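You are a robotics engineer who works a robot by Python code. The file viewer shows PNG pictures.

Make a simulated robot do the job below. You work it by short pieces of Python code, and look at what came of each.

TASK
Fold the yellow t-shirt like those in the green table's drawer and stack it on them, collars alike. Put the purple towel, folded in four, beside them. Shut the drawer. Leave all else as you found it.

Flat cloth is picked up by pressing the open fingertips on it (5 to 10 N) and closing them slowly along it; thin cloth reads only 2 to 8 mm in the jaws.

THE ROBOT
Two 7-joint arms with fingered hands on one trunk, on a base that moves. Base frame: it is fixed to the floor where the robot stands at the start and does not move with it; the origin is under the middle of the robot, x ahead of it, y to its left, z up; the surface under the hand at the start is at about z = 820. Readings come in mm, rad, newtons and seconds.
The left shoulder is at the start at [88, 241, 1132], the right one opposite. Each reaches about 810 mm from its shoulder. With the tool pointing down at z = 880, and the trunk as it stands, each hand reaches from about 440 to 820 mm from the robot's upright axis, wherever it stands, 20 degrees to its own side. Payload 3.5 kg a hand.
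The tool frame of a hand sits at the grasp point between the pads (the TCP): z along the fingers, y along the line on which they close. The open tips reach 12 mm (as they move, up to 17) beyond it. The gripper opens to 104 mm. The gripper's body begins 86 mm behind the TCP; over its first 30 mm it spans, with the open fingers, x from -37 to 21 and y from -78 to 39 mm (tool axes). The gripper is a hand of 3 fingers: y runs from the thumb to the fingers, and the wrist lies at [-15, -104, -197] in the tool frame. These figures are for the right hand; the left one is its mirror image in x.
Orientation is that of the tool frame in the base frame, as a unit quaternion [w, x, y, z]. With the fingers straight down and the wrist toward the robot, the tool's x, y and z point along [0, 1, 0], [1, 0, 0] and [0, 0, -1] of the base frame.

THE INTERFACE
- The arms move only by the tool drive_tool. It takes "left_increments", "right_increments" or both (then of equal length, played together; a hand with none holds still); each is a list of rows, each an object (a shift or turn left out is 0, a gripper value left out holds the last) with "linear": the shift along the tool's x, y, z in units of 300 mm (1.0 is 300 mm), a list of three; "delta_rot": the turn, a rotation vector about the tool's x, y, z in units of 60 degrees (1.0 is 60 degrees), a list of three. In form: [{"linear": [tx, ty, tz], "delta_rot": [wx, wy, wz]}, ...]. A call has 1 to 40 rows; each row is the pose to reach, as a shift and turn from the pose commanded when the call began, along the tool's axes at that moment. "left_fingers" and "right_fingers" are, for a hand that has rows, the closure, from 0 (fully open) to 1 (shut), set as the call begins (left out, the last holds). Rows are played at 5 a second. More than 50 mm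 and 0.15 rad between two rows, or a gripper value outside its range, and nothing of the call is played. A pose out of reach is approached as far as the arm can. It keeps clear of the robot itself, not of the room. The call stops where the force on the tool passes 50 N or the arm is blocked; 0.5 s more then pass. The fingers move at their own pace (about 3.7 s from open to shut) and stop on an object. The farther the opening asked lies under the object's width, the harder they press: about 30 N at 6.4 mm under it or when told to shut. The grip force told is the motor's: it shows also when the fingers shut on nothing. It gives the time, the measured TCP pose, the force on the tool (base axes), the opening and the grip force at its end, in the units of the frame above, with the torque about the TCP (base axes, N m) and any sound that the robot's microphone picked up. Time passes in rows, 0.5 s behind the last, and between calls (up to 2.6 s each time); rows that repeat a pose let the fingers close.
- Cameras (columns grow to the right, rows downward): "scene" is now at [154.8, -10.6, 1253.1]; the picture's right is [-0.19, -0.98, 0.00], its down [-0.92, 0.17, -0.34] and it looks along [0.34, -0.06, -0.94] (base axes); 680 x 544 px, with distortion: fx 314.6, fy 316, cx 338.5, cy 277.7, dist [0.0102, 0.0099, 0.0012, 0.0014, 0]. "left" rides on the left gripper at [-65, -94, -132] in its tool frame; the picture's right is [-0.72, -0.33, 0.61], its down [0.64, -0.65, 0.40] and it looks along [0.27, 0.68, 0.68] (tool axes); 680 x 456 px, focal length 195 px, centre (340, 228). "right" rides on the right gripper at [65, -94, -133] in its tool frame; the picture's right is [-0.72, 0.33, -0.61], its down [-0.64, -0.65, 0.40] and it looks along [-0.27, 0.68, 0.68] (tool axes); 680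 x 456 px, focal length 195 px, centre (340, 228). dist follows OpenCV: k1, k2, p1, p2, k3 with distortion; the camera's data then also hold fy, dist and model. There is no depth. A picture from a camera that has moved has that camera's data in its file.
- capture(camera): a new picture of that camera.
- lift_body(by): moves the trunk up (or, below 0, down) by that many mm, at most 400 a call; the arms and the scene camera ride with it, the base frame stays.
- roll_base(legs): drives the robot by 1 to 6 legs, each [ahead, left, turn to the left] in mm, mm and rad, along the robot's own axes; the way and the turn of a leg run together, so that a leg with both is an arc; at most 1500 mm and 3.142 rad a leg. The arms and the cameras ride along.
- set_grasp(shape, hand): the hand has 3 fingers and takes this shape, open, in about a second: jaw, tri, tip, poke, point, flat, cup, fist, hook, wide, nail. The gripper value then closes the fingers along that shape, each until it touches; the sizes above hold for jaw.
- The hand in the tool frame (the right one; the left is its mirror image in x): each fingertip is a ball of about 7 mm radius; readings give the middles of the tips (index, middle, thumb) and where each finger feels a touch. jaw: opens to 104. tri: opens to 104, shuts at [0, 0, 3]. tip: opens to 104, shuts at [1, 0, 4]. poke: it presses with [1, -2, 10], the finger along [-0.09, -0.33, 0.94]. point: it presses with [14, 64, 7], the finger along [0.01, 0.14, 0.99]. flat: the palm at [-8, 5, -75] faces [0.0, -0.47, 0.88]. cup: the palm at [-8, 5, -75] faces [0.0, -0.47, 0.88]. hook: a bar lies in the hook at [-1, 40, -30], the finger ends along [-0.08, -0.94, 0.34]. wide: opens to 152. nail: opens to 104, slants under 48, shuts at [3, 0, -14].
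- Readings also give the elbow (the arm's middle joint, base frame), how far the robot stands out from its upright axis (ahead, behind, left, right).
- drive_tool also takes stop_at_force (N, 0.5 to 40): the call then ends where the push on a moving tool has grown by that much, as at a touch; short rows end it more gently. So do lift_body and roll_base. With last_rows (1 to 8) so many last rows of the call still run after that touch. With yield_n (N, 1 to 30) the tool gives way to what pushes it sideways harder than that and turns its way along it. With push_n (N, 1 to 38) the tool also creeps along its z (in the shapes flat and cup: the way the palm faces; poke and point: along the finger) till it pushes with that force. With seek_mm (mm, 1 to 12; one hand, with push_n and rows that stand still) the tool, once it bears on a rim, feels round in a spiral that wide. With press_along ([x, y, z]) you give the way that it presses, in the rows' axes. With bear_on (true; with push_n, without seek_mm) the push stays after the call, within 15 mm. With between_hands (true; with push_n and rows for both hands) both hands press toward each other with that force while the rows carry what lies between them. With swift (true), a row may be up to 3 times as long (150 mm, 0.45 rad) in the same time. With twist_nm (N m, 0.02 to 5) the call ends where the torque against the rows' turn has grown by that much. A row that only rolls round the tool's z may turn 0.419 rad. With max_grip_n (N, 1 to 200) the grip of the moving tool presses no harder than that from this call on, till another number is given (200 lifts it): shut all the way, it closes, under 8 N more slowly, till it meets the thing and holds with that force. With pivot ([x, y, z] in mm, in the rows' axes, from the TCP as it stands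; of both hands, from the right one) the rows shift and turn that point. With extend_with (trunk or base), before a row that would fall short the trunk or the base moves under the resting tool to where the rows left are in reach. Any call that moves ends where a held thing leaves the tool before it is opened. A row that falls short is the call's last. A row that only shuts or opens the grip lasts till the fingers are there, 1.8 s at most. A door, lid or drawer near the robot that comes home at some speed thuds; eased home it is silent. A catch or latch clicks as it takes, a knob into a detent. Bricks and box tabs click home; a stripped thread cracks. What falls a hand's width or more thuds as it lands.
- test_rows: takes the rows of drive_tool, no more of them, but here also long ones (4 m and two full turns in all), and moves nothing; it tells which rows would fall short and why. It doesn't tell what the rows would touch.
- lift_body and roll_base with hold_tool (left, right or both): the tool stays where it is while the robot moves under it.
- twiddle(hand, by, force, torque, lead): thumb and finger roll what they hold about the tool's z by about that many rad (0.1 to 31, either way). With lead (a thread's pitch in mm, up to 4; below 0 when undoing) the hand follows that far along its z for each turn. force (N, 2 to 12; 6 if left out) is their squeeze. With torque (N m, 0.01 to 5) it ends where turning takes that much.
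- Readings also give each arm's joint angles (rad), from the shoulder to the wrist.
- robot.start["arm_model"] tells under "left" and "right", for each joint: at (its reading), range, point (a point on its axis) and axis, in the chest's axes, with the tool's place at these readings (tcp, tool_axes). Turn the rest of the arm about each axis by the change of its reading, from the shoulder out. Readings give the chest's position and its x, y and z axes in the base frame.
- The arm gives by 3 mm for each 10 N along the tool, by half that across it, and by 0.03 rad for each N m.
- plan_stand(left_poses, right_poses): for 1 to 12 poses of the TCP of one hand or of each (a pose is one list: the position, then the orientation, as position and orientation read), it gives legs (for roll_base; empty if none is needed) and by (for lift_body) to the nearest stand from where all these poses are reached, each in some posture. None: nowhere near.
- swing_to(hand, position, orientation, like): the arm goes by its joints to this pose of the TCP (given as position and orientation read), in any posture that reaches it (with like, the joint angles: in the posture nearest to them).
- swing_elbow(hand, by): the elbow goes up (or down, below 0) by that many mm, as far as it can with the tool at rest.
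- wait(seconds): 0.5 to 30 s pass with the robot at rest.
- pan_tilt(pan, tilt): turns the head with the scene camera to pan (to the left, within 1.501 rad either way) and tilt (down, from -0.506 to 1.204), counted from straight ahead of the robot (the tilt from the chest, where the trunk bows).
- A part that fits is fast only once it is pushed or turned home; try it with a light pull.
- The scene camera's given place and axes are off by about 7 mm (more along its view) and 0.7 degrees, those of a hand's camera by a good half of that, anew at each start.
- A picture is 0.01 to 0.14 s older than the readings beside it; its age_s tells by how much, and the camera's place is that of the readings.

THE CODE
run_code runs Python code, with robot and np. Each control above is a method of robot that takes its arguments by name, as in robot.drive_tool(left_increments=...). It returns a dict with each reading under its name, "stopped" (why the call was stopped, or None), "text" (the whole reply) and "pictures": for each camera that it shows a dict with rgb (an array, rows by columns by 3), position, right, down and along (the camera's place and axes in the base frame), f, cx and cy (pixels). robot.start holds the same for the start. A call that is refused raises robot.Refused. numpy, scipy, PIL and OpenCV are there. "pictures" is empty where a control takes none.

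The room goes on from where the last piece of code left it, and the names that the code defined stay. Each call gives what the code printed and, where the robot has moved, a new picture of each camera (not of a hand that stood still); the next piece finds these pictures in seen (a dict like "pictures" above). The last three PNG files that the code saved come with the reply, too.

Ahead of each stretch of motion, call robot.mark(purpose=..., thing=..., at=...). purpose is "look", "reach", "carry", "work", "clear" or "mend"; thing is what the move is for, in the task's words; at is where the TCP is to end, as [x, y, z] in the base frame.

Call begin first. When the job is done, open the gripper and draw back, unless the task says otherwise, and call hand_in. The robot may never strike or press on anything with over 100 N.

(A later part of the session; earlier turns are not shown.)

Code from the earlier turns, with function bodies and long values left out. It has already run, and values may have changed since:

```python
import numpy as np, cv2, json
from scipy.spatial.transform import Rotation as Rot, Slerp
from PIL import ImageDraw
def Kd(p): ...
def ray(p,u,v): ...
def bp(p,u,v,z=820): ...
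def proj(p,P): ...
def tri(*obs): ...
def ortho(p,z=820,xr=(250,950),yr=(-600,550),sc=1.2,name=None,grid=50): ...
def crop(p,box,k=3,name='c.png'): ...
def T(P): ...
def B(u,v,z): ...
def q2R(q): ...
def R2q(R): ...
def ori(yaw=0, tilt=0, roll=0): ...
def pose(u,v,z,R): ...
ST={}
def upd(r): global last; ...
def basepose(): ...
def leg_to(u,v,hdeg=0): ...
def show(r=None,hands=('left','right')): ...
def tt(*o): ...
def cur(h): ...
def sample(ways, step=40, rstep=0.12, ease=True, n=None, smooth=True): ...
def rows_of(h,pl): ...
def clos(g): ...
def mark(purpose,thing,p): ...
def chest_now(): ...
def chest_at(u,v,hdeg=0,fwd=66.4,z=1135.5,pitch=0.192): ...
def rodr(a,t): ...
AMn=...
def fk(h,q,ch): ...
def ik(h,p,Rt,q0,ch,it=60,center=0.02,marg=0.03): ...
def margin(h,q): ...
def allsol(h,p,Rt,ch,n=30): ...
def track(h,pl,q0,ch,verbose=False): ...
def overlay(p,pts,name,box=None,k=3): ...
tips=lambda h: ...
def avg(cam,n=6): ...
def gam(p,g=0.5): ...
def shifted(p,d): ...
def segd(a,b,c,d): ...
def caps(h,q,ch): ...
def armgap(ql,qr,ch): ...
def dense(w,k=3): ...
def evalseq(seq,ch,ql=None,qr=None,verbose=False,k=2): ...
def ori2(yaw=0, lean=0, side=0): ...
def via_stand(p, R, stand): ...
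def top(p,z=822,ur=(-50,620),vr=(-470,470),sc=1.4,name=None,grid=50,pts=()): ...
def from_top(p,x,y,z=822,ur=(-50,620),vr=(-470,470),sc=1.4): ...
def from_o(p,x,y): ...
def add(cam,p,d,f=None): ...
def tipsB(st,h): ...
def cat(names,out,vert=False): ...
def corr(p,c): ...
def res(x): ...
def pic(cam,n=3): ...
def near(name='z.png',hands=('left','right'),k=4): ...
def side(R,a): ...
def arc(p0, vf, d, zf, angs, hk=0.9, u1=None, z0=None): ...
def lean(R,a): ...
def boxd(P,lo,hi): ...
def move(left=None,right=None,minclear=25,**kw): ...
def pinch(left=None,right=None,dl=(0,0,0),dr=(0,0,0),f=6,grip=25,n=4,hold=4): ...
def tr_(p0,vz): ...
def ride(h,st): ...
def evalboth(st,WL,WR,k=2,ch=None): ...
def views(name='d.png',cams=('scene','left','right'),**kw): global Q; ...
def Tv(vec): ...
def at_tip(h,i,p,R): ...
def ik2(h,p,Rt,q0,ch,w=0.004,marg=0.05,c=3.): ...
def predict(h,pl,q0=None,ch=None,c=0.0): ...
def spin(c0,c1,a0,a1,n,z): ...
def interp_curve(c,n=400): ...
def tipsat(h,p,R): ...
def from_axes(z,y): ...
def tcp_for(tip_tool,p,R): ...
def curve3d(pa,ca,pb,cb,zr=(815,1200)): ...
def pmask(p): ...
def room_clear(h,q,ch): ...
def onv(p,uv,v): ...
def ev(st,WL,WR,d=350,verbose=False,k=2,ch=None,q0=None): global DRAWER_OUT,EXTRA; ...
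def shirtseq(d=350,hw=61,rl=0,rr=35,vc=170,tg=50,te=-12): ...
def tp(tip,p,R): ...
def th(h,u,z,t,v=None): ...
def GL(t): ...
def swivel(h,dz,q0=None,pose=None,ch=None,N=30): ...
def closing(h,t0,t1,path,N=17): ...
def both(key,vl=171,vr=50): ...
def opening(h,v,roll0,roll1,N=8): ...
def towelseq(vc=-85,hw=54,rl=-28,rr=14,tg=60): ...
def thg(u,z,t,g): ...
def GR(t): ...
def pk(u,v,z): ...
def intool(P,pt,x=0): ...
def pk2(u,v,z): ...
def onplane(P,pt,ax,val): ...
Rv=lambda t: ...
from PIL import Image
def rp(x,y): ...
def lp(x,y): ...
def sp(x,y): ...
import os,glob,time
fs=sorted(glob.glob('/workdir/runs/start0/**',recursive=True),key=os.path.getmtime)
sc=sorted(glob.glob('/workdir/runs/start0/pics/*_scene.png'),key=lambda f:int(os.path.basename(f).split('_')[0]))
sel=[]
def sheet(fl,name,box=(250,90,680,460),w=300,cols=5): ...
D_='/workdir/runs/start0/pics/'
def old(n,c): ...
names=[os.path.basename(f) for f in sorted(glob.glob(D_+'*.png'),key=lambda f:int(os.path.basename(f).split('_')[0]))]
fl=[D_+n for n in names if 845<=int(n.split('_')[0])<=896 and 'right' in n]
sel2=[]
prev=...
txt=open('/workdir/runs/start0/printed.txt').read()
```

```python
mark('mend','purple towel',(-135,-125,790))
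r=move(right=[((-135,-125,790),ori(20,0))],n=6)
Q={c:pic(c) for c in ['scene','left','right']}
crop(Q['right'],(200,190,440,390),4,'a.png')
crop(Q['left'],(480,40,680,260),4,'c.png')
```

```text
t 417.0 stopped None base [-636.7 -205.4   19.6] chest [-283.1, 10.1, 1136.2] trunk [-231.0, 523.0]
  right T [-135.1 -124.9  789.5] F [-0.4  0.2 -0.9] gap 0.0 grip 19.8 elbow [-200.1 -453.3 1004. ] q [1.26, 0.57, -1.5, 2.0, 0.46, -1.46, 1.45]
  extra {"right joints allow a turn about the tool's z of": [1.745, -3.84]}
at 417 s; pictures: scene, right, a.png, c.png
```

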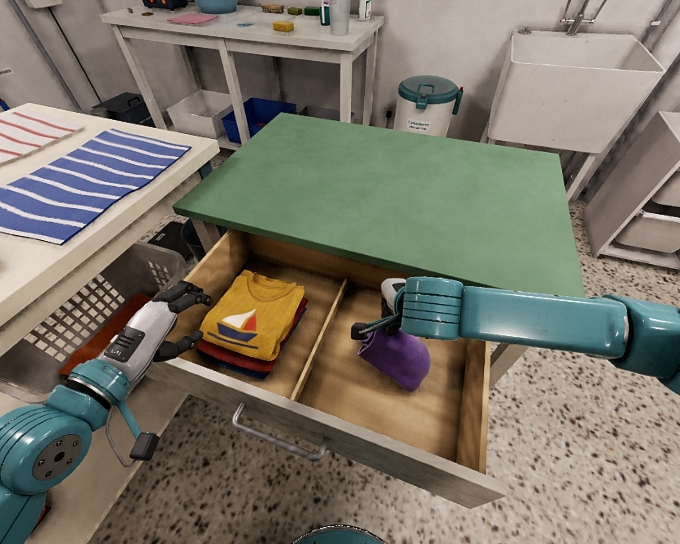

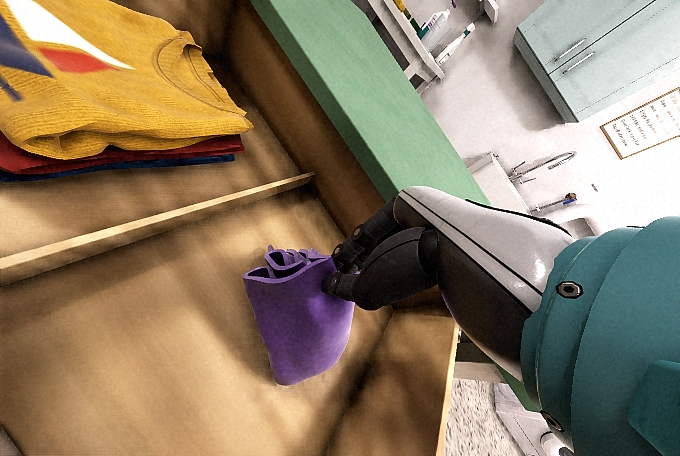

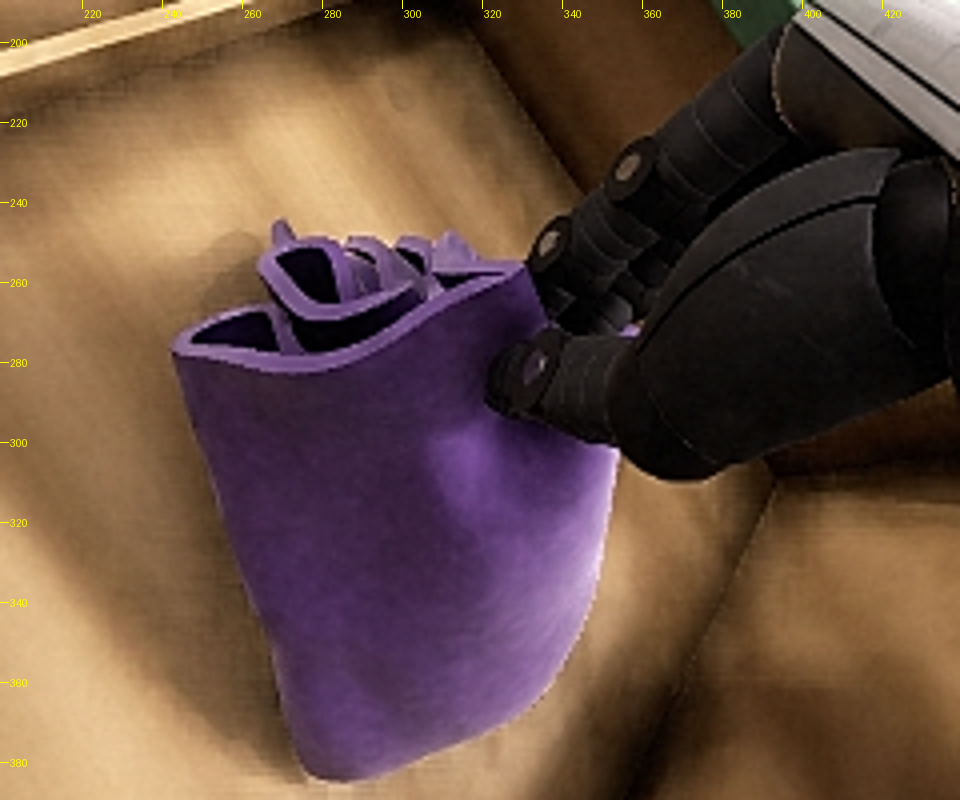

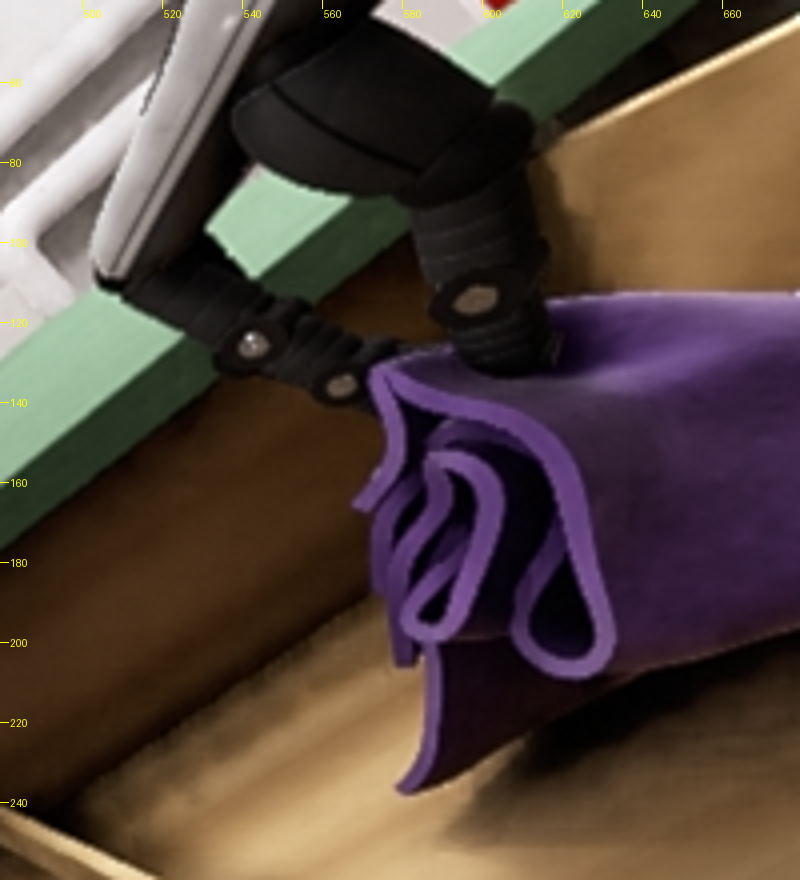

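```python
st=tuple(basepose()); print(st)
print(AMn['left']['rng'].round(2).tolist())
def P_(u,v,z,*o): return (np.array([u,v,z],float),ori(*o))
for yaw in (20,45,65):
    Ro=ori(yaw,0,-90); zz=Tv(Ro.apply([0,0,1]))
    g=np.array([-135,-55,905.])
    WL=[cur('left'),(g-90*zz,Ro),(g,Ro)]
    WR=[cur('right'),P_(-130,-70,1010,yaw,10),P_(-130,-70,1010,yaw,10)]
    print('yaw',yaw); qs=ev(st,WL,WR,d=340,verbose=True,ch=chest_now(),q0={h:ST[h+'_joint angles'] for h in ('left','right')},k=4)
```

```text
(np.float64(-636.7023631654184), np.float64(-205.3589071347326), np.float64(19.559239276068283))
[[-1.15, 2.97], [-0.4, 2.57], [-2.57, 2.57], [0.03, 2.51], [-2.86, 2.86], [-2.01, 2.01], [-3.0, 3.0]]
yaw 20
(np.float64(-636.7023631654184), np.float64(-205.3589071347326), np.float64(19.559239276068283))  | l err 0 marg 0.15 clear 30 fore/front | r err 0 marg 0.27 clear 123 cam/front | gap 46
    l [-0.28, 0.47, 0.07, 2.36, 0.6, -0.4, -0.12] 0 [-768.6  149.4  880.4] 105 wrist/front
    l [0.28, 0.21, -0.12, 1.8, 1.51, -0.79, 0.4] 0 [-601.6  125.8  840.1] 35 fore/front
    l [0.32, 0.08, -0.3, 1.77, 1.28, -0.65, 0.5] 0 [-575.3   87.   836.8] 30 fore/front
    r [1.26, 0.57, -1.51, 2.0, 0.46, -1.46, 1.46] 0 [-200.1 -453.  1004.6] 123 cam/front
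    r [1.77, 0.41, -1.39, 2.05, 0.83, -1.73, 1.5] 0 [-167.1 -393.1 1138.9] 282 upper/front
    r [1.91, 0.42, -1.54, 2.05, 0.92, -1.62, 1.6] 0 [-170.1 -398.1 1176.2] 295 upper/front
yaw 45
(np.float64(-636.7023631654184), np.float64(-205.3589071347326), np.float64(19.559239276068283))  | l err 0 marg 0.15 clear 38 fore/front | r err 0 marg 0.39 clear 123 cam/front | gap 46
    l [-0.28, 0.47, 0.07, 2.36, 0.6, -0.4, -0.12] 0 [-768.6  149.4  880.4] 105 wrist/front
    l [-0.1, -0.11, -0.12, 2.15, 0.88, -0.52, 0.61] 0 [-675.9   -3.2  837.8] 60 wrist/front
    l [0.05, -0.2, -0.31, 1.94, 0.52, -0.39, 0.84] 0 [-621.9  -17.7  837.7] 38 fore/front
    r [1.26, 0.57, -1.51, 2.0, 0.46, -1.46, 1.46] 0 [-200.1 -453.  1004.6] 123 cam/front
    r [1.67, 0.58, -1.28, 2.09, 0.92, -1.39, 1.04] 0 [-170.5 -445.  1116.9] 278 upper/green
    r [1.7, 0.58, -1.31, 2.09, 0.93, -1.37, 1.05] 0 [-170.4 -446.5 1123.1] 281 upper/front
yaw 65
(np.float64(-636.7023631654184), np.float64(-205.3589071347326), np.float64(19.559239276068283))  | l err 0 marg 0.01 clear 39 fore/front | r err 0 marg 0.40 clear 123 cam/front | gap 46
    l [-0.28, 0.47, 0.07, 2.36, 0.6, -0.4, -0.12] 0 [-768.6  149.4  880.4] 105 wrist/front
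    l [-0.38, -0.39, -0.31, 2.18, 0.37, -0.16, 0.71] 0 [-708.3 -106.3  885.6] 66 wrist/front
    l [-0.08, -0.39, -0.41, 1.9, -0.95, -0.22, 2.04] 0 [-635.8  -83.3  861.2] 39 fore/front
    r [1.26, 0.57, -1.51, 2.0, 0.46, -1.46, 1.46] 0 [-200.1 -453.  1004.6] 123 cam/front
    r [1.65, 0.66, -1.25, 2.0, 1.17, -1.13, 0.58] 0 [-175.6 -470.9 1113.3] 278 upper/green
    r [1.66, 0.67, -1.26, 2.0, 1.17, -1.12, 0.58] 0 [-175.6 -471.1 1114. ] 278 upper/green
at 417 s; pictures: none, as the robot has not moved
```

```python
q00={h:ST[h+'_joint angles'] for h in ('left','right')}
yaw=30
Ro=ori(yaw,0,-80); zz=Tv(Ro.apply([0,0,1])); g=np.array([-125,-55,985.])
for v0 in (20,-40):
  for u0 in (0,):
    WL=[cur('left'),(g-90*zz,Ro),(g,Ro),P_(-110,0,1160,10,35,-45),P_(-110,0,1160,10,35,-45),P_(-60,v0,1140,0,45,-25),P_(u0-10,v0,1105,-10,45,-10),P_(u0+135,v0,970,-15,55,0),P_(u0+90,v0,910,-15,60,0),P_(u0+20,v0,848,-15,55,0)]
    WR=[cur('right'),P_(-120,-70,1090,yaw,15),P_(-120,-70,1090,yaw,15),P_(-130,-220,1000,20,10,60),P_(-110,-90,900,20,0,70),P_(-60,v0-265,1140,0,45,45),P_(u0-10,v0-265,1105,0,45,45),P_(u0+135,v0-265,970,0,50,45),P_(u0+90,v0-265,910,0,55,45),P_(u0+20,v0-265,848,0,50,45)]
    qs=ev(st,WL,WR,d=340,verbose=True,ch=chest_now(),q0=q00,k=4)
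```

```text
(np.float64(-636.7023631654184), np.float64(-205.3589071347326), np.float64(19.559239276068283))  | l err 0 marg 0.12 clear 36 fore/front | r err 0 marg 0.04 clear 40 wrist/sideR | gap 17
    l [-0.28, 0.47, 0.07, 2.36, 0.6, -0.4, -0.12] 0 [-768.6  149.4  880.4] 105 wrist/front
    l [0.34, 0.02, -0.04, 2.23, 0.79, -1.12, 0.97] 0 [-562.8   79.9  838.7] 124 fore/front
    l [0.39, -0.05, -0.31, 2.08, 0.53, -0.94, 1.08] 0 [-542.5   59.1  842.9] 99 fore/front
    l [1.08, 0.24, -0.36, 2.04, 0.77, -1.21, 0.76] 0 [-420.7  193.9  967.6] 126 upper/front
    l [1.09, 0.26, -0.37, 2.04, 0.77, -1.2, 0.77] 0 [-422.1  198.3  969.8] 128 upper/front
    l [1.13, 0.3, -0.49, 1.9, 0.67, -1.01, 0.51] 0 [-420.5  207.2  980.5] 138 upper/front
    l [1.19, 0.26, -0.61, 1.69, 0.63, -0.89, 0.35] 0 [-406.1  198.5  993. ] 144 upper/front
    l [1.43, -0.01, -1.23, 0.55, 0.67, 0.16, 0.43] 0 [-350.4  119.1 1041.9] 129 cam/green
    l [1.12, 0.08, -0.95, 0.82, 0.61, 0.22, 0.14] 0 [-394.   136.6  964.6] 77 wrist/green
    l [0.81, 0.18, -0.77, 1.19, 0.55, 0.04, -0.01] 0 [-462.8  149.7  900.6] 36 fore/front
    r [1.26, 0.57, -1.51, 2.0, 0.46, -1.46, 1.46] 0 [-200.1 -453.  1004.6] 123 cam/front
    r [1.87, 0.48, -1.26, 2.04, 0.93, -1.63, 1.27] 0 [-169.7 -416.1 1171. ] 295 upper/front
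    r [1.97, 0.5, -1.37, 2.04, 0.98, -1.56, 1.33] 0 [-174.1 -423.6 1194.4] 300 upper/front
    r [1.35, 1.48, -1.4, 2.27, 1.52, -0.14, 0.97] 0 [-320.8 -664.4 1115.2] 228 wrist/sideR
    r [0.97, 0.91, -1.17, 1.9, 0.98, -0.18, 1.43] 0 [-251.9 -559.5  993.7] 108 fore/sideR
    r [0.83, 1.34, -0.45, 2.47, 0.27, -0.79, 1.74] 0 [-307.4 -652.1 1082.7] 298 upper/front
    r [0.78, 1.24, -0.51, 2.28, 0.18, -0.64, 1.69] 0 [-297.3 -637.5 1053.8] 287 fore/sideR
    r [0.76, 0.78, -0.53, 1.48, -0.16, -0.04, 1.53] 0 [-267.7 -543.5  957.3] 99 fore/green
    r [0.46, 0.58, -0.24, 1.53, -0.3, 0.11, 1.35] 0 [-326.2 -519.4  893.3] 51 fore/green
    r [0.2, 0.51, -0.15, 1.68, -0.32, 0.1, 1.3] 0 [-393.3 -525.   866.7] 40 wrist/sideR
(np.float64(-636.7023631654184), np.float64(-205.3589071347326), np.float64(19.559239276068283))  | l err 0 marg 0.12 clear 29 fore/front | r err 0 marg 0.07 clear 47 wrist/green | gap 17
    l [-0.28, 0.47, 0.07, 2.36, 0.6, -0.4, -0.12] 0 [-768.6  149.4  880.4] 105 wrist/front
    l [0.34, 0.02, -0.04, 2.23, 0.79, -1.12, 0.97] 0 [-562.8   79.9  838.7] 124 fore/front
    l [0.39, -0.05, -0.31, 2.08, 0.53, -0.94, 1.08] 0 [-542.5   59.1  842.9] 99 fore/front
    l [1.08, 0.24, -0.36, 2.04, 0.77, -1.21, 0.76] 0 [-420.7  193.9  967.6] 126 upper/front
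    l [1.09, 0.26, -0.37, 2.04, 0.77, -1.2, 0.77] 0 [-422.1  198.3  969.8] 128 upper/front
    l [1.15, 0.18, -0.59, 1.92, 0.49, -1.06, 0.64] 0 [-400.8  175.8  980.2] 130 upper/front
    l [1.22, 0.17, -0.71, 1.71, 0.46, -0.93, 0.5] 0 [-389.3  171.8  995.7] 142 upper/front
    l [1.33, -0.16, -0.9, 0.57, 0.32, 0.06, 0.41] 0 [-349.9   78.7 1024.1] 129 cam/green
    l [1.02, -0.1, -0.71, 0.84, 0.23, 0.13, 0.21] 0 [-395.1   84.8  945.9] 77 wrist/green
    l [0.73, 0.01, -0.66, 1.2, 0.18, -0.03, 0.15] 0 [-462.3   96.3  885.1] 29 fore/front
    r [1.26, 0.57, -1.51, 2.0, 0.46, -1.46, 1.46] 0 [-200.1 -453.  1004.6] 123 cam/front
    r [1.87, 0.48, -1.26, 2.04, 0.93, -1.63, 1.27] 0 [-169.7 -416.1 1171. ] 295 upper/front
    r [1.97, 0.5, -1.37, 2.04, 0.98, -1.56, 1.33] 0 [-174.1 -423.6 1194.4] 300 upper/front
    r [1.35, 1.48, -1.4, 2.27, 1.52, -0.14, 0.97] 0 [-320.8 -664.4 1115.2] 228 wrist/sideR
    r [0.97, 0.91, -1.17, 1.9, 0.98, -0.18, 1.43] 0 [-251.9 -559.5  993.7] 108 fore/sideR
    r [0.9, 1.78, -0.69, 2.45, -0.1, -0.5, 2.34] 0 [-380.4 -686.8 1179.8] 304 upper/front
    r [0.89, 1.59, -0.75, 2.26, -0.18, -0.43, 2.26] 0 [-344.9 -677.2 1135.5] 291 wrist/green
    r [0.66, 0.86, -0.39, 1.46, -0.68, 0.1, 2.1] 0 [-285.7 -570.5  961.5] 99 fore/green
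    r [0.38, 0.6, -0.04, 1.51, -0.73, 0.27, 1.79] 0 [-343.7 -534.7  891.4] 51 fore/green
    r [0.11, 0.52, 0.03, 1.67, -0.72, 0.25, 1.74] 0 [-411.5 -541.2  870.1] 56 wrist/green
at 417 s; pictures: none, as the robot has not moved
```

```python
mark('mend','purple towel',(-120,-70,1090))
Ro=ori(30,0,-80); zz=Tv(Ro.apply([0,0,1])); g=np.array([-125,-55,985.])
print(g-115*zz)
r=move(left=[((-250,120,930),ori(10,30,-35)),(g-115*zz,Ro)],right=[((-135,-110,930),ori(24,5)),((-120,-70,1090),ori(30,12))],lf=clos(30))
Q={c:pic(c) for c in ['scene','left','right']}
crop(Q['right'],(200,190,440,390),4,'a.png')
```

```text
[-181.6   43.1 1005. ]
t 420.4 stopped None base [-636.7 -205.4   19.6] chest [-283.5, 10.2, 1137.0] trunk [-231.0, 523.0]
  left T [-181.9   43.3 1004.9] F [-1.8  2.7  4.1] gap 31.0 grip 0.0 elbow [-584.6  137.   846. ] q [0.34, 0.22, -0.06, 2.24, 0.89, -1.02, 1.08]
  right T [-120.3  -69.6 1090.4] F [-0.4  1.1 -0.3] gap 0.0 grip 20.3 elbow [-167.7 -401.8 1150. ] q [1.78, 0.43, -1.14, 2.0, 0.92, -1.72, 1.18]
  extra {"left joints allow a turn about the tool's z of": [0.524, -2.094], "right joints allow a turn about the tool's z of": [2.443, -2.967]}
at 422 s; pictures: scene, right, left, a.png
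```

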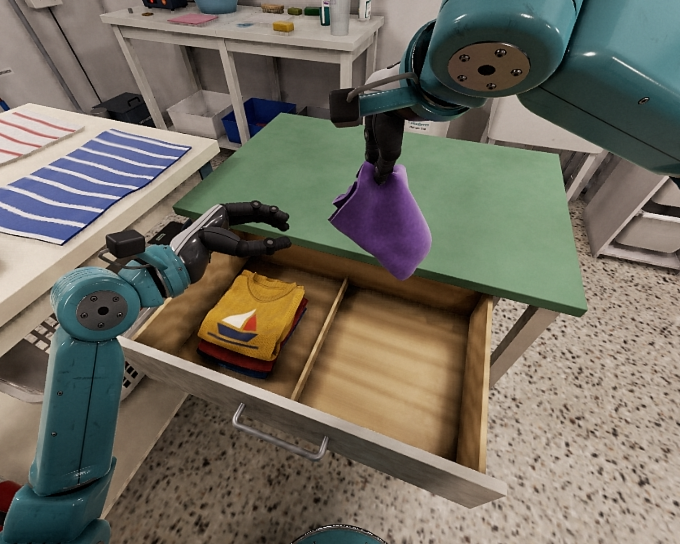

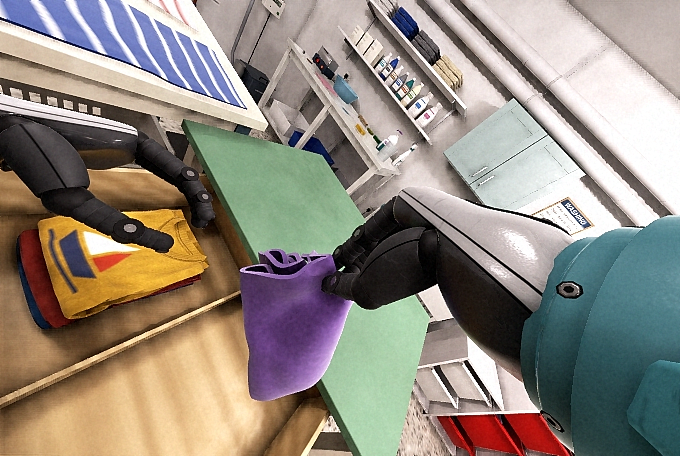

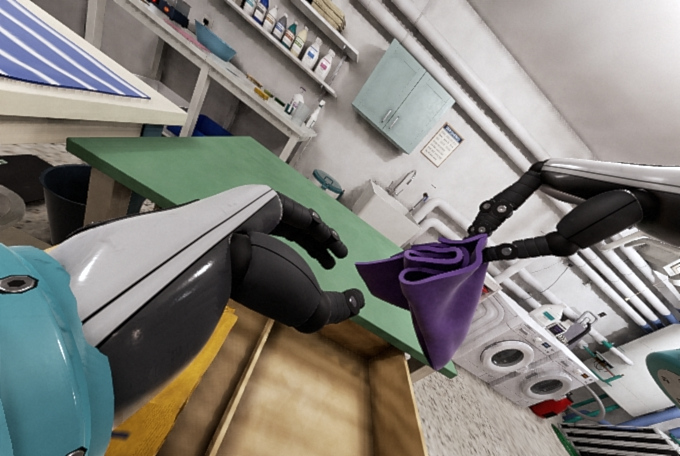

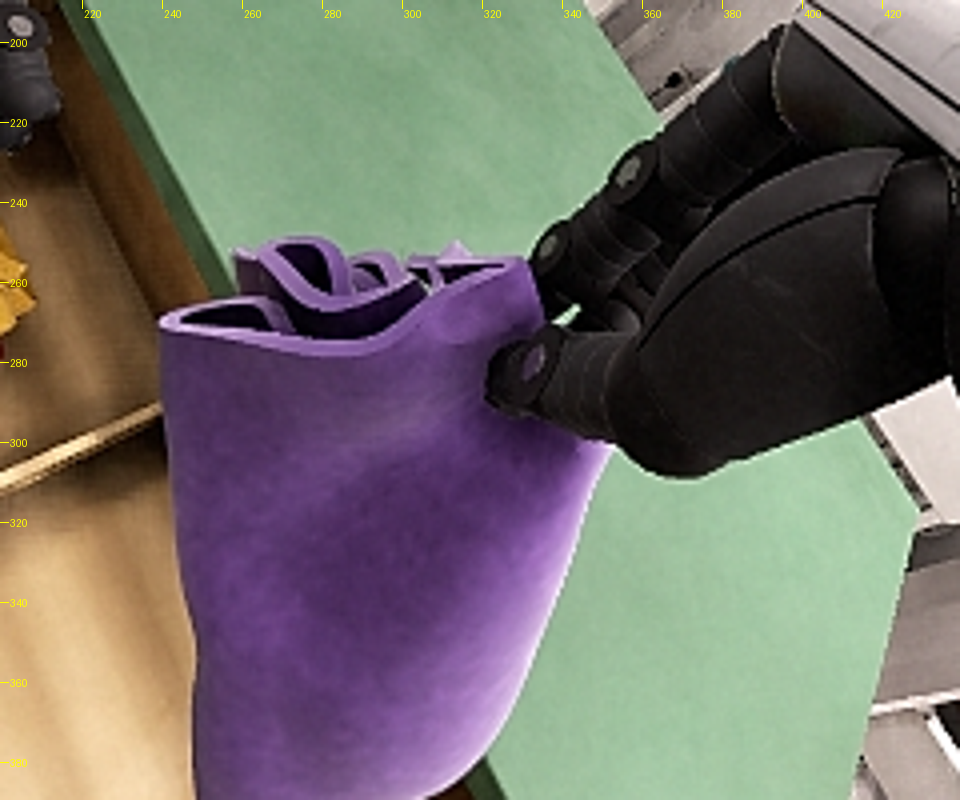

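```python
crop(gam(Q['left'],.7),(335,215,505,335),6,'a.png')
crop(gam(Q['scene'],.7),(315,150,445,290),6,'b.png')
crop(gam(Q['right'],.7),(230,235,340,305),9,'c.png')
```

```text
at 422 s; pictures: a.png, b.png, c.png
```

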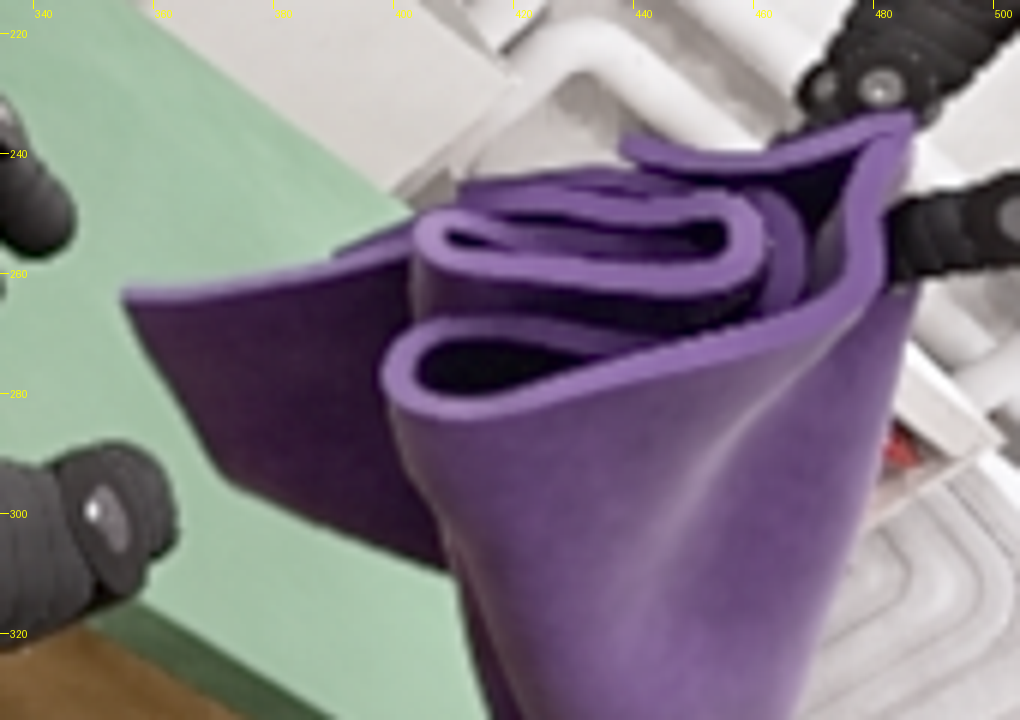

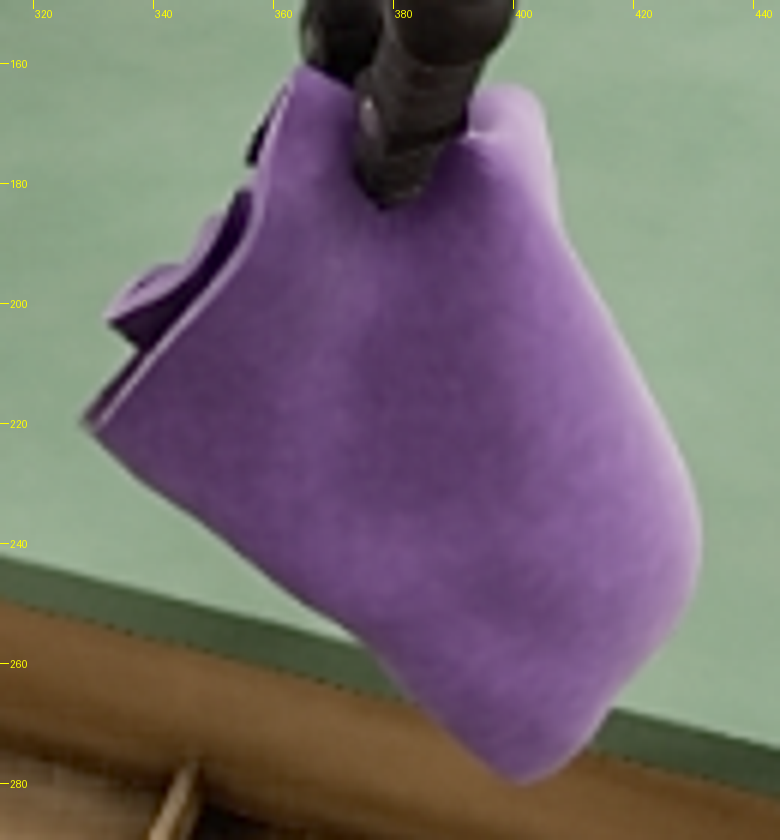

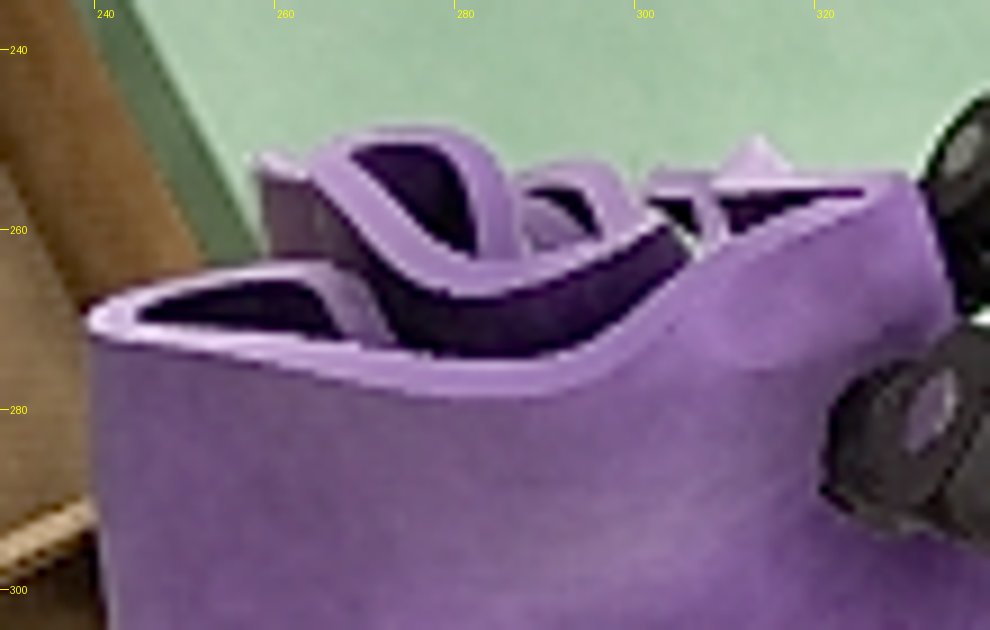

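```python
S,Rr,Lf=Q['scene'],Q['right'],Q['left']
def rp(x,y): return (230+x/9-.5,235+y/9-.5)
def lp(x,y): return (335+x/6-.5,215+y/6-.5)
def sp(x,y): return (315+x/6-.5,150+y/6-.5)
print('L4');c4=tt((Rr,*rp(260,162)),(Lf,*lp(123,296)))
print('lowfold');tt((Rr,*rp(312,170)),(Lf,*lp(415,240)),(S,*sp(105,320)))
print('upfold');tt((Rr,*rp(88,322)),(Lf,*lp(382,375)),(S,*sp(82,425)))
print('L1');tt((Rr,*rp(757,140)),(Lf,*lp(622,148)))
print('ridge');tt((Rr,*rp(905,178)),(Lf,*lp(910,115)),(S,*sp(300,68)))
# the far edge of L4: rays of left camera against the plane of the flap
for n in ((1,0,0),(0.87,0.5,0),(0.7,0.7,0)):
    for px in ((222,478),(455,575),(410,252),(332,255)):
        o=T(np.array(Lf['position']));d=T(np.array(Lf['position'])+ray(Lf,*lp(*px)))-o if 'ray' in globals() else None
        if d is not None:
            t=np.dot(c4-o,n)/np.dot(d,n);print(n,px,np.round(o+t*d))
```

```text
L4
[-102.9    3.4  975.1] [0.4, 0.4]
lowfold
[-135.1  -16.2 1033. ] [2.9, 2.9, 0.4]
upfold
[-155.8  -18.7 1017.6] [4.6, 3.3, 1.4]
L1
[-110.7  -42.9 1067.3] [1.0, 1.0]
ridge
[-134.1  -57.9 1101.8] [0.6, 0.3, 0.8]
Traceback (most recent call last):
  File "code209", line 15, in <module>
    t=np.dot(c4-o,n)/np.dot(d,n);print(n,px,np.round(o+t*d))
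                                                       ~^~
ValueError: operands could not be broadcast together with shapes (2,) (2,3)
at 422 s; pictures: none, as the robot has not moved
```

```python
oL=T(np.array(Lf['position']));print(oL,T(np.array(Rr['position'])),T(np.array(S['position'])))
d=(c4-oL);D4=np.linalg.norm(d);d/=D4;print(D4)
pin=np.array(tipsat('right',*cur('right'))).mean(0)
for t in (-30,-15,0,15,30,45,60,80):
    p=c4+t*d
    print(t,np.round(p),'dist',round(np.linalg.norm(p-pin)),'scene',np.round((proj(S,B(*p)[None])[0]+.5-[315,150])*6),'right',np.round((proj(Rr,B(*p)[None])[0]+.5-[230,235])*9))
```

```text
[-312.7   98.1 1092.3] [-258.9  -71.7 1201.8] [-471.4 -147.3 1290. ]
258.33400676472223
-30 [-127.   14.  989.] dist 131 scene [  7. 425.] right [111.  91.]
-15 [-115.    9.  982.] dist 133 scene [ 46. 422.] right [190. 127.]
0 [-103.    3.  975.] dist 136 scene [ 84. 420.] right [261. 160.]
15 [-91.  -2. 968.] dist 141 scene [119. 417.] right [326. 189.]
30 [-79.  -8. 961.] dist 147 scene [154. 415.] right [385. 216.]
45 [-66. -13. 955.] dist 155 scene [186. 413.] right [439. 241.]
60 [-54. -19. 948.] dist 163 scene [218. 411.] right [488. 263.]
80 [-38. -26. 939.] dist 176 scene [258. 408.] right [548. 291.]
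at 422 s; pictures: none, as the robot has not moved
```

```python
def rayT(P,pt):
    o,r_=ray(P,*pt);return Tv(r_)/np.linalg.norm(r_)
def linedir(P1,a1,b1,P2,a2,b2):
    n1=np.cross(rayT(P1,a1),rayT(P1,b1));n2=np.cross(rayT(P2,a2),rayT(P2,b2))
    d=np.cross(n1/np.linalg.norm(n1),n2/np.linalg.norm(n2));s=np.linalg.norm(d);d/=s
    if np.dot(np.cross(rayT(P1,a1),d),n1)<0:d=-d
    return d,s
e1,s1=linedir(Lf,lp(123,296),lp(330,280),Rr,rp(260,162),rp(310,172))
e2,s2=linedir(Lf,lp(123,300),lp(222,478),Rr,rp(260,168),rp(263,258))
print(e1,s1,e2,s2,np.degrees(np.arccos(e1@e2)));n_=np.cross(e1,e2);n_/=np.linalg.norm(n_);print(n_)
for px in ((222,478),(455,575),(410,252),(332,255),(458,188)):
    d=rayT(Lf,lp(*px));t=np.dot(c4-oL,n_)/np.dot(d,n_);print(px,np.round(oL+t*d),round(np.linalg.norm(oL+t*d-c4)))
print(ST['left_fingertips'])
```

```text
[-0.5 -0.3  0.8] 0.22107241936050198 [-0.2 -0.9 -0.4] 0.6385611880306162 84.50775289533243
[ 0.8 -0.4  0.4]
(222, 478) [-114.  -39.  958.] 47
(455, 575) [-142.  -70.  987.] 84
(410, 252) [-137.  -13. 1034.] 70
(332, 255) [-130.   -8. 1022.] 55
(458, 188) [-142.   -7. 1049.] 84
[[-5.4, 21.6, 4.2], [11.1, 22.1, 4.6], [-0.6, -23.0, 3.5]]
at 422 s; pictures: none, as the robot has not moved
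```

```python
pR,RR_=cur('right');Rz=Rot.from_euler('z',25,degrees=True)
tip=pR+Rz.apply(c4-pR);E1,E2,N_=Rz.apply(e1),Rz.apply(e2),Rz.apply(n_)
Ro=ori(2,18,-86);zz=Tv(Ro.apply([0,0,1]));g=tip+20*E2+19*E1
print(tip,g,zz,Tv(Ro.apply([0,1,0])),N_)
move(left=[(g-60*zz,Ro),(g,Ro)],right=[(pR,ori(55,12)),(pR,ori(55,12))],test=True)
mark('mend','purple towel',g)
r=move(left=[(g-60*zz,Ro)],right=[(pR,ori(55,12))],lf=clos(36),hold=1)
Q={c:pic(c) for c in ['scene','left','right']}
overlay(gam(Q['left'],.7),[tip,g],'a.png',(300,180,520,350),5)
overlay(gam(Q['scene'],.7),[tip,g],'b.png',(275,150,445,290),6)
overlay(gam(Q['right'],.7),[tip,g],'c.png',(190,190,360,330),6)
```

```text
[-135.4    3.9  975.1] [-138.6  -23.6  983.2] [ 0.1 -1.  -0.1] [1.  0.  0.3] [0.9 0.  0.4]
  predict left clear 62 fore/front err 0 q [0.58, 0.09, -0.15, 1.6, 1.65, -1.06, 0.1] elbow [-506.7  120.4  866.1]
  predict right clear 291 upper/front err 0 q [1.8, 0.6, -1.17, 1.96, 1.18, -1.32, 0.75] elbow [-172.5 -453.2 1153.7]
TEST 8 rows: every row is in reach
left fingertips at the last pose, as now bent (base frame): [[193.0, -11.0, 996.0], [198.0, -12.0, 980.0], [154.0, 4.0, 976.0]]
right fingertips at the last pose, as now bent (base frame): [[174.0, -45.0, 1087.0], [184.0, -60.0, 1088.0], [165.0, -58.0, 1084.0]]
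t 423.6 stopped None base [-636.8 -205.4   19.6] chest [-283.5, 10.2, 1137.0] trunk [-231.0, 523.0]
  left T [-141.8   36.4  988. ] F [-1.8  2.   4. ] gap 36.6 grip 0.1 elbow [-509.1  158.1  878. ] q [0.63, 0.21, -0.11, 1.53, 1.79, -1.11, 0.06]
  right T [-120.   -69.6 1089.8] F [-0.4  0.5 -0.4] gap 0.0 grip 19.5 elbow [-169.4 -441.2 1128. ] q [1.69, 0.56, -1.03, 1.96, 1.13, -1.41, 0.7]
  extra {"left joints allow a turn about the tool's z of": [1.222, -2.618], "right joints allow a turn about the tool's z of": [2.967, -2.618]}
at 425 s; pictures: scene, right, left, a.png, b.png, c.png
```

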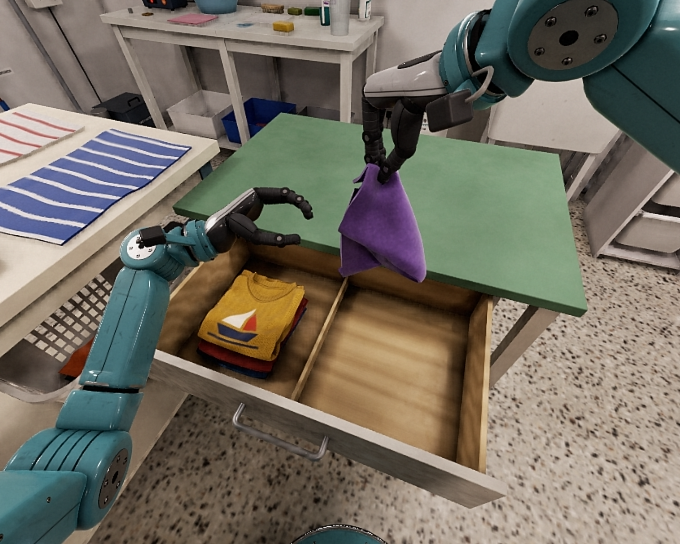

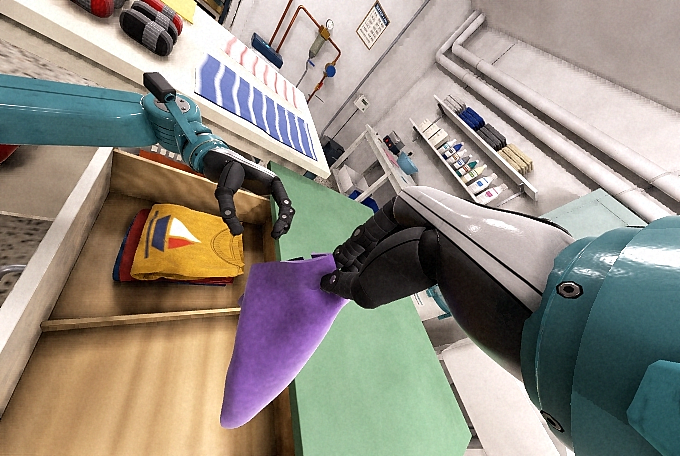

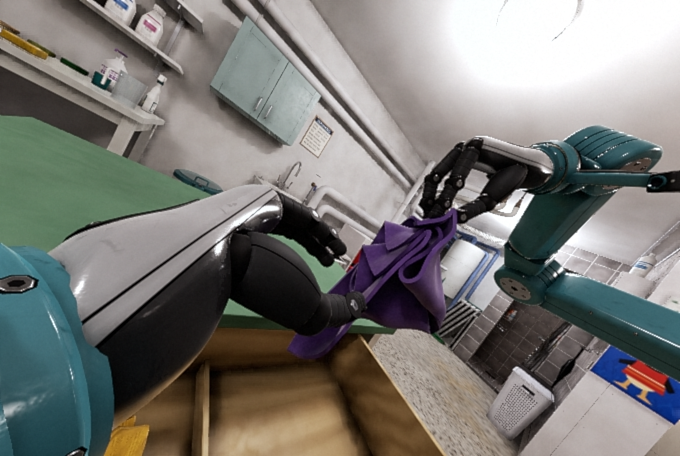

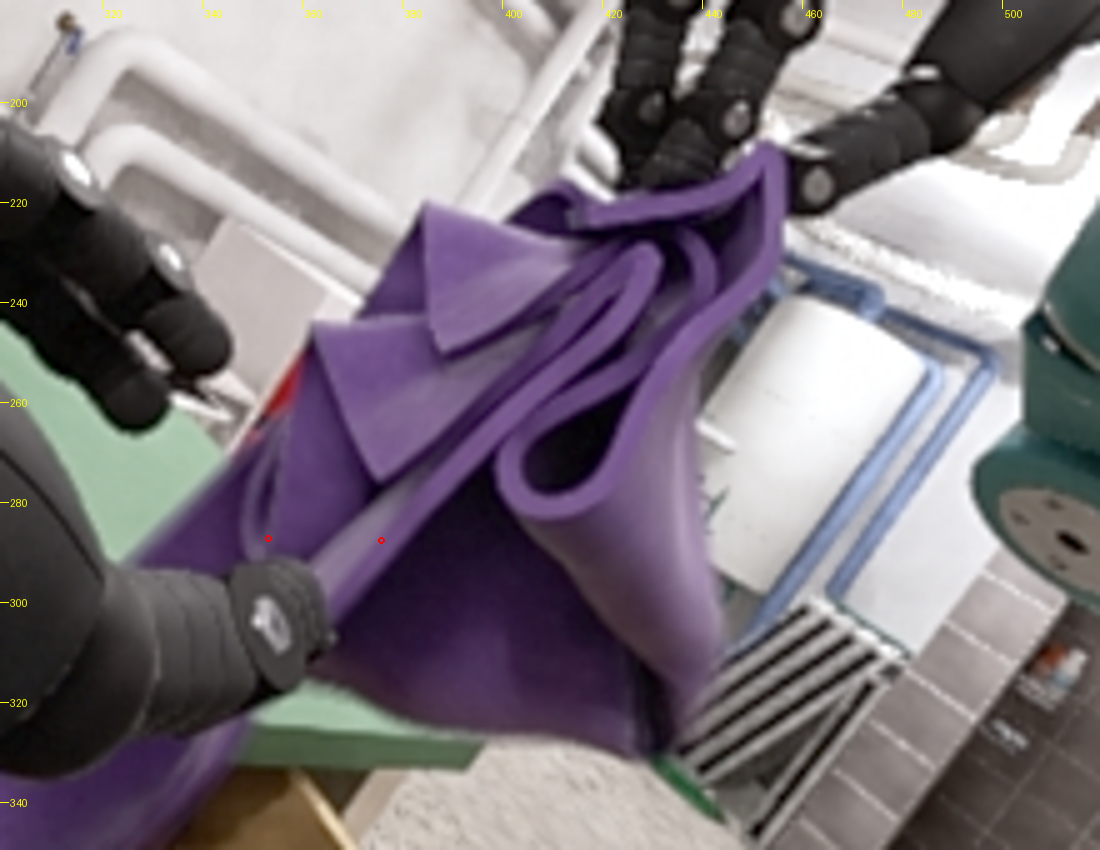

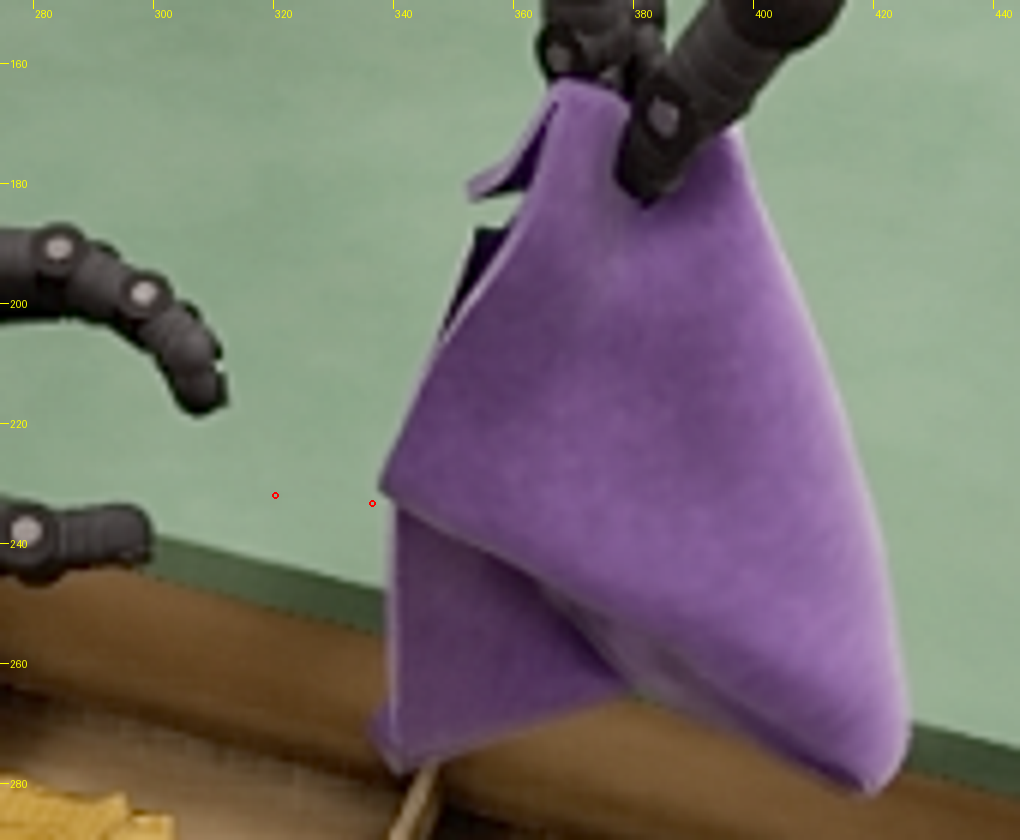

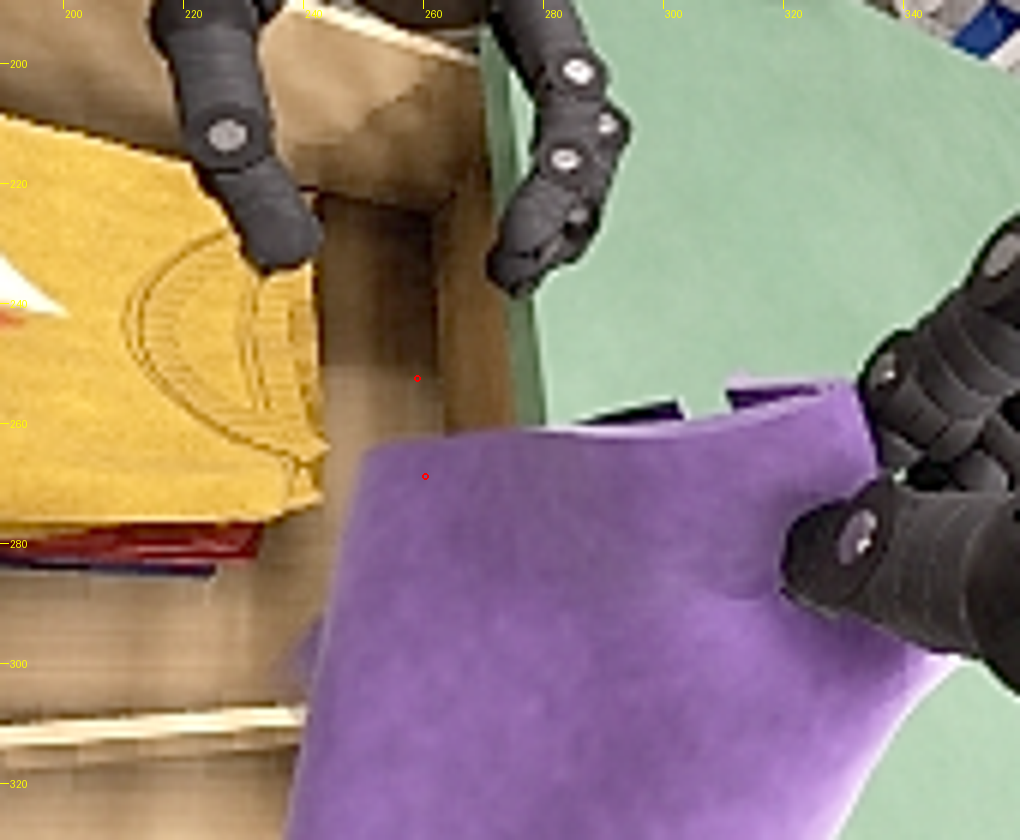

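```python
Q={c:pic(c) for c in ['scene','left','right']}
crop(gam(Q['left'],.55),(270,200,470,380),5,'a.png')
crop(gam(Q['scene'],.6),(320,210,400,295),10,'b.png')
crop(gam(Q['right'],.7),(200,240,360,440),4,'c.png')
```

```text
at 426 s; pictures: a.png, b.png, c.png
```

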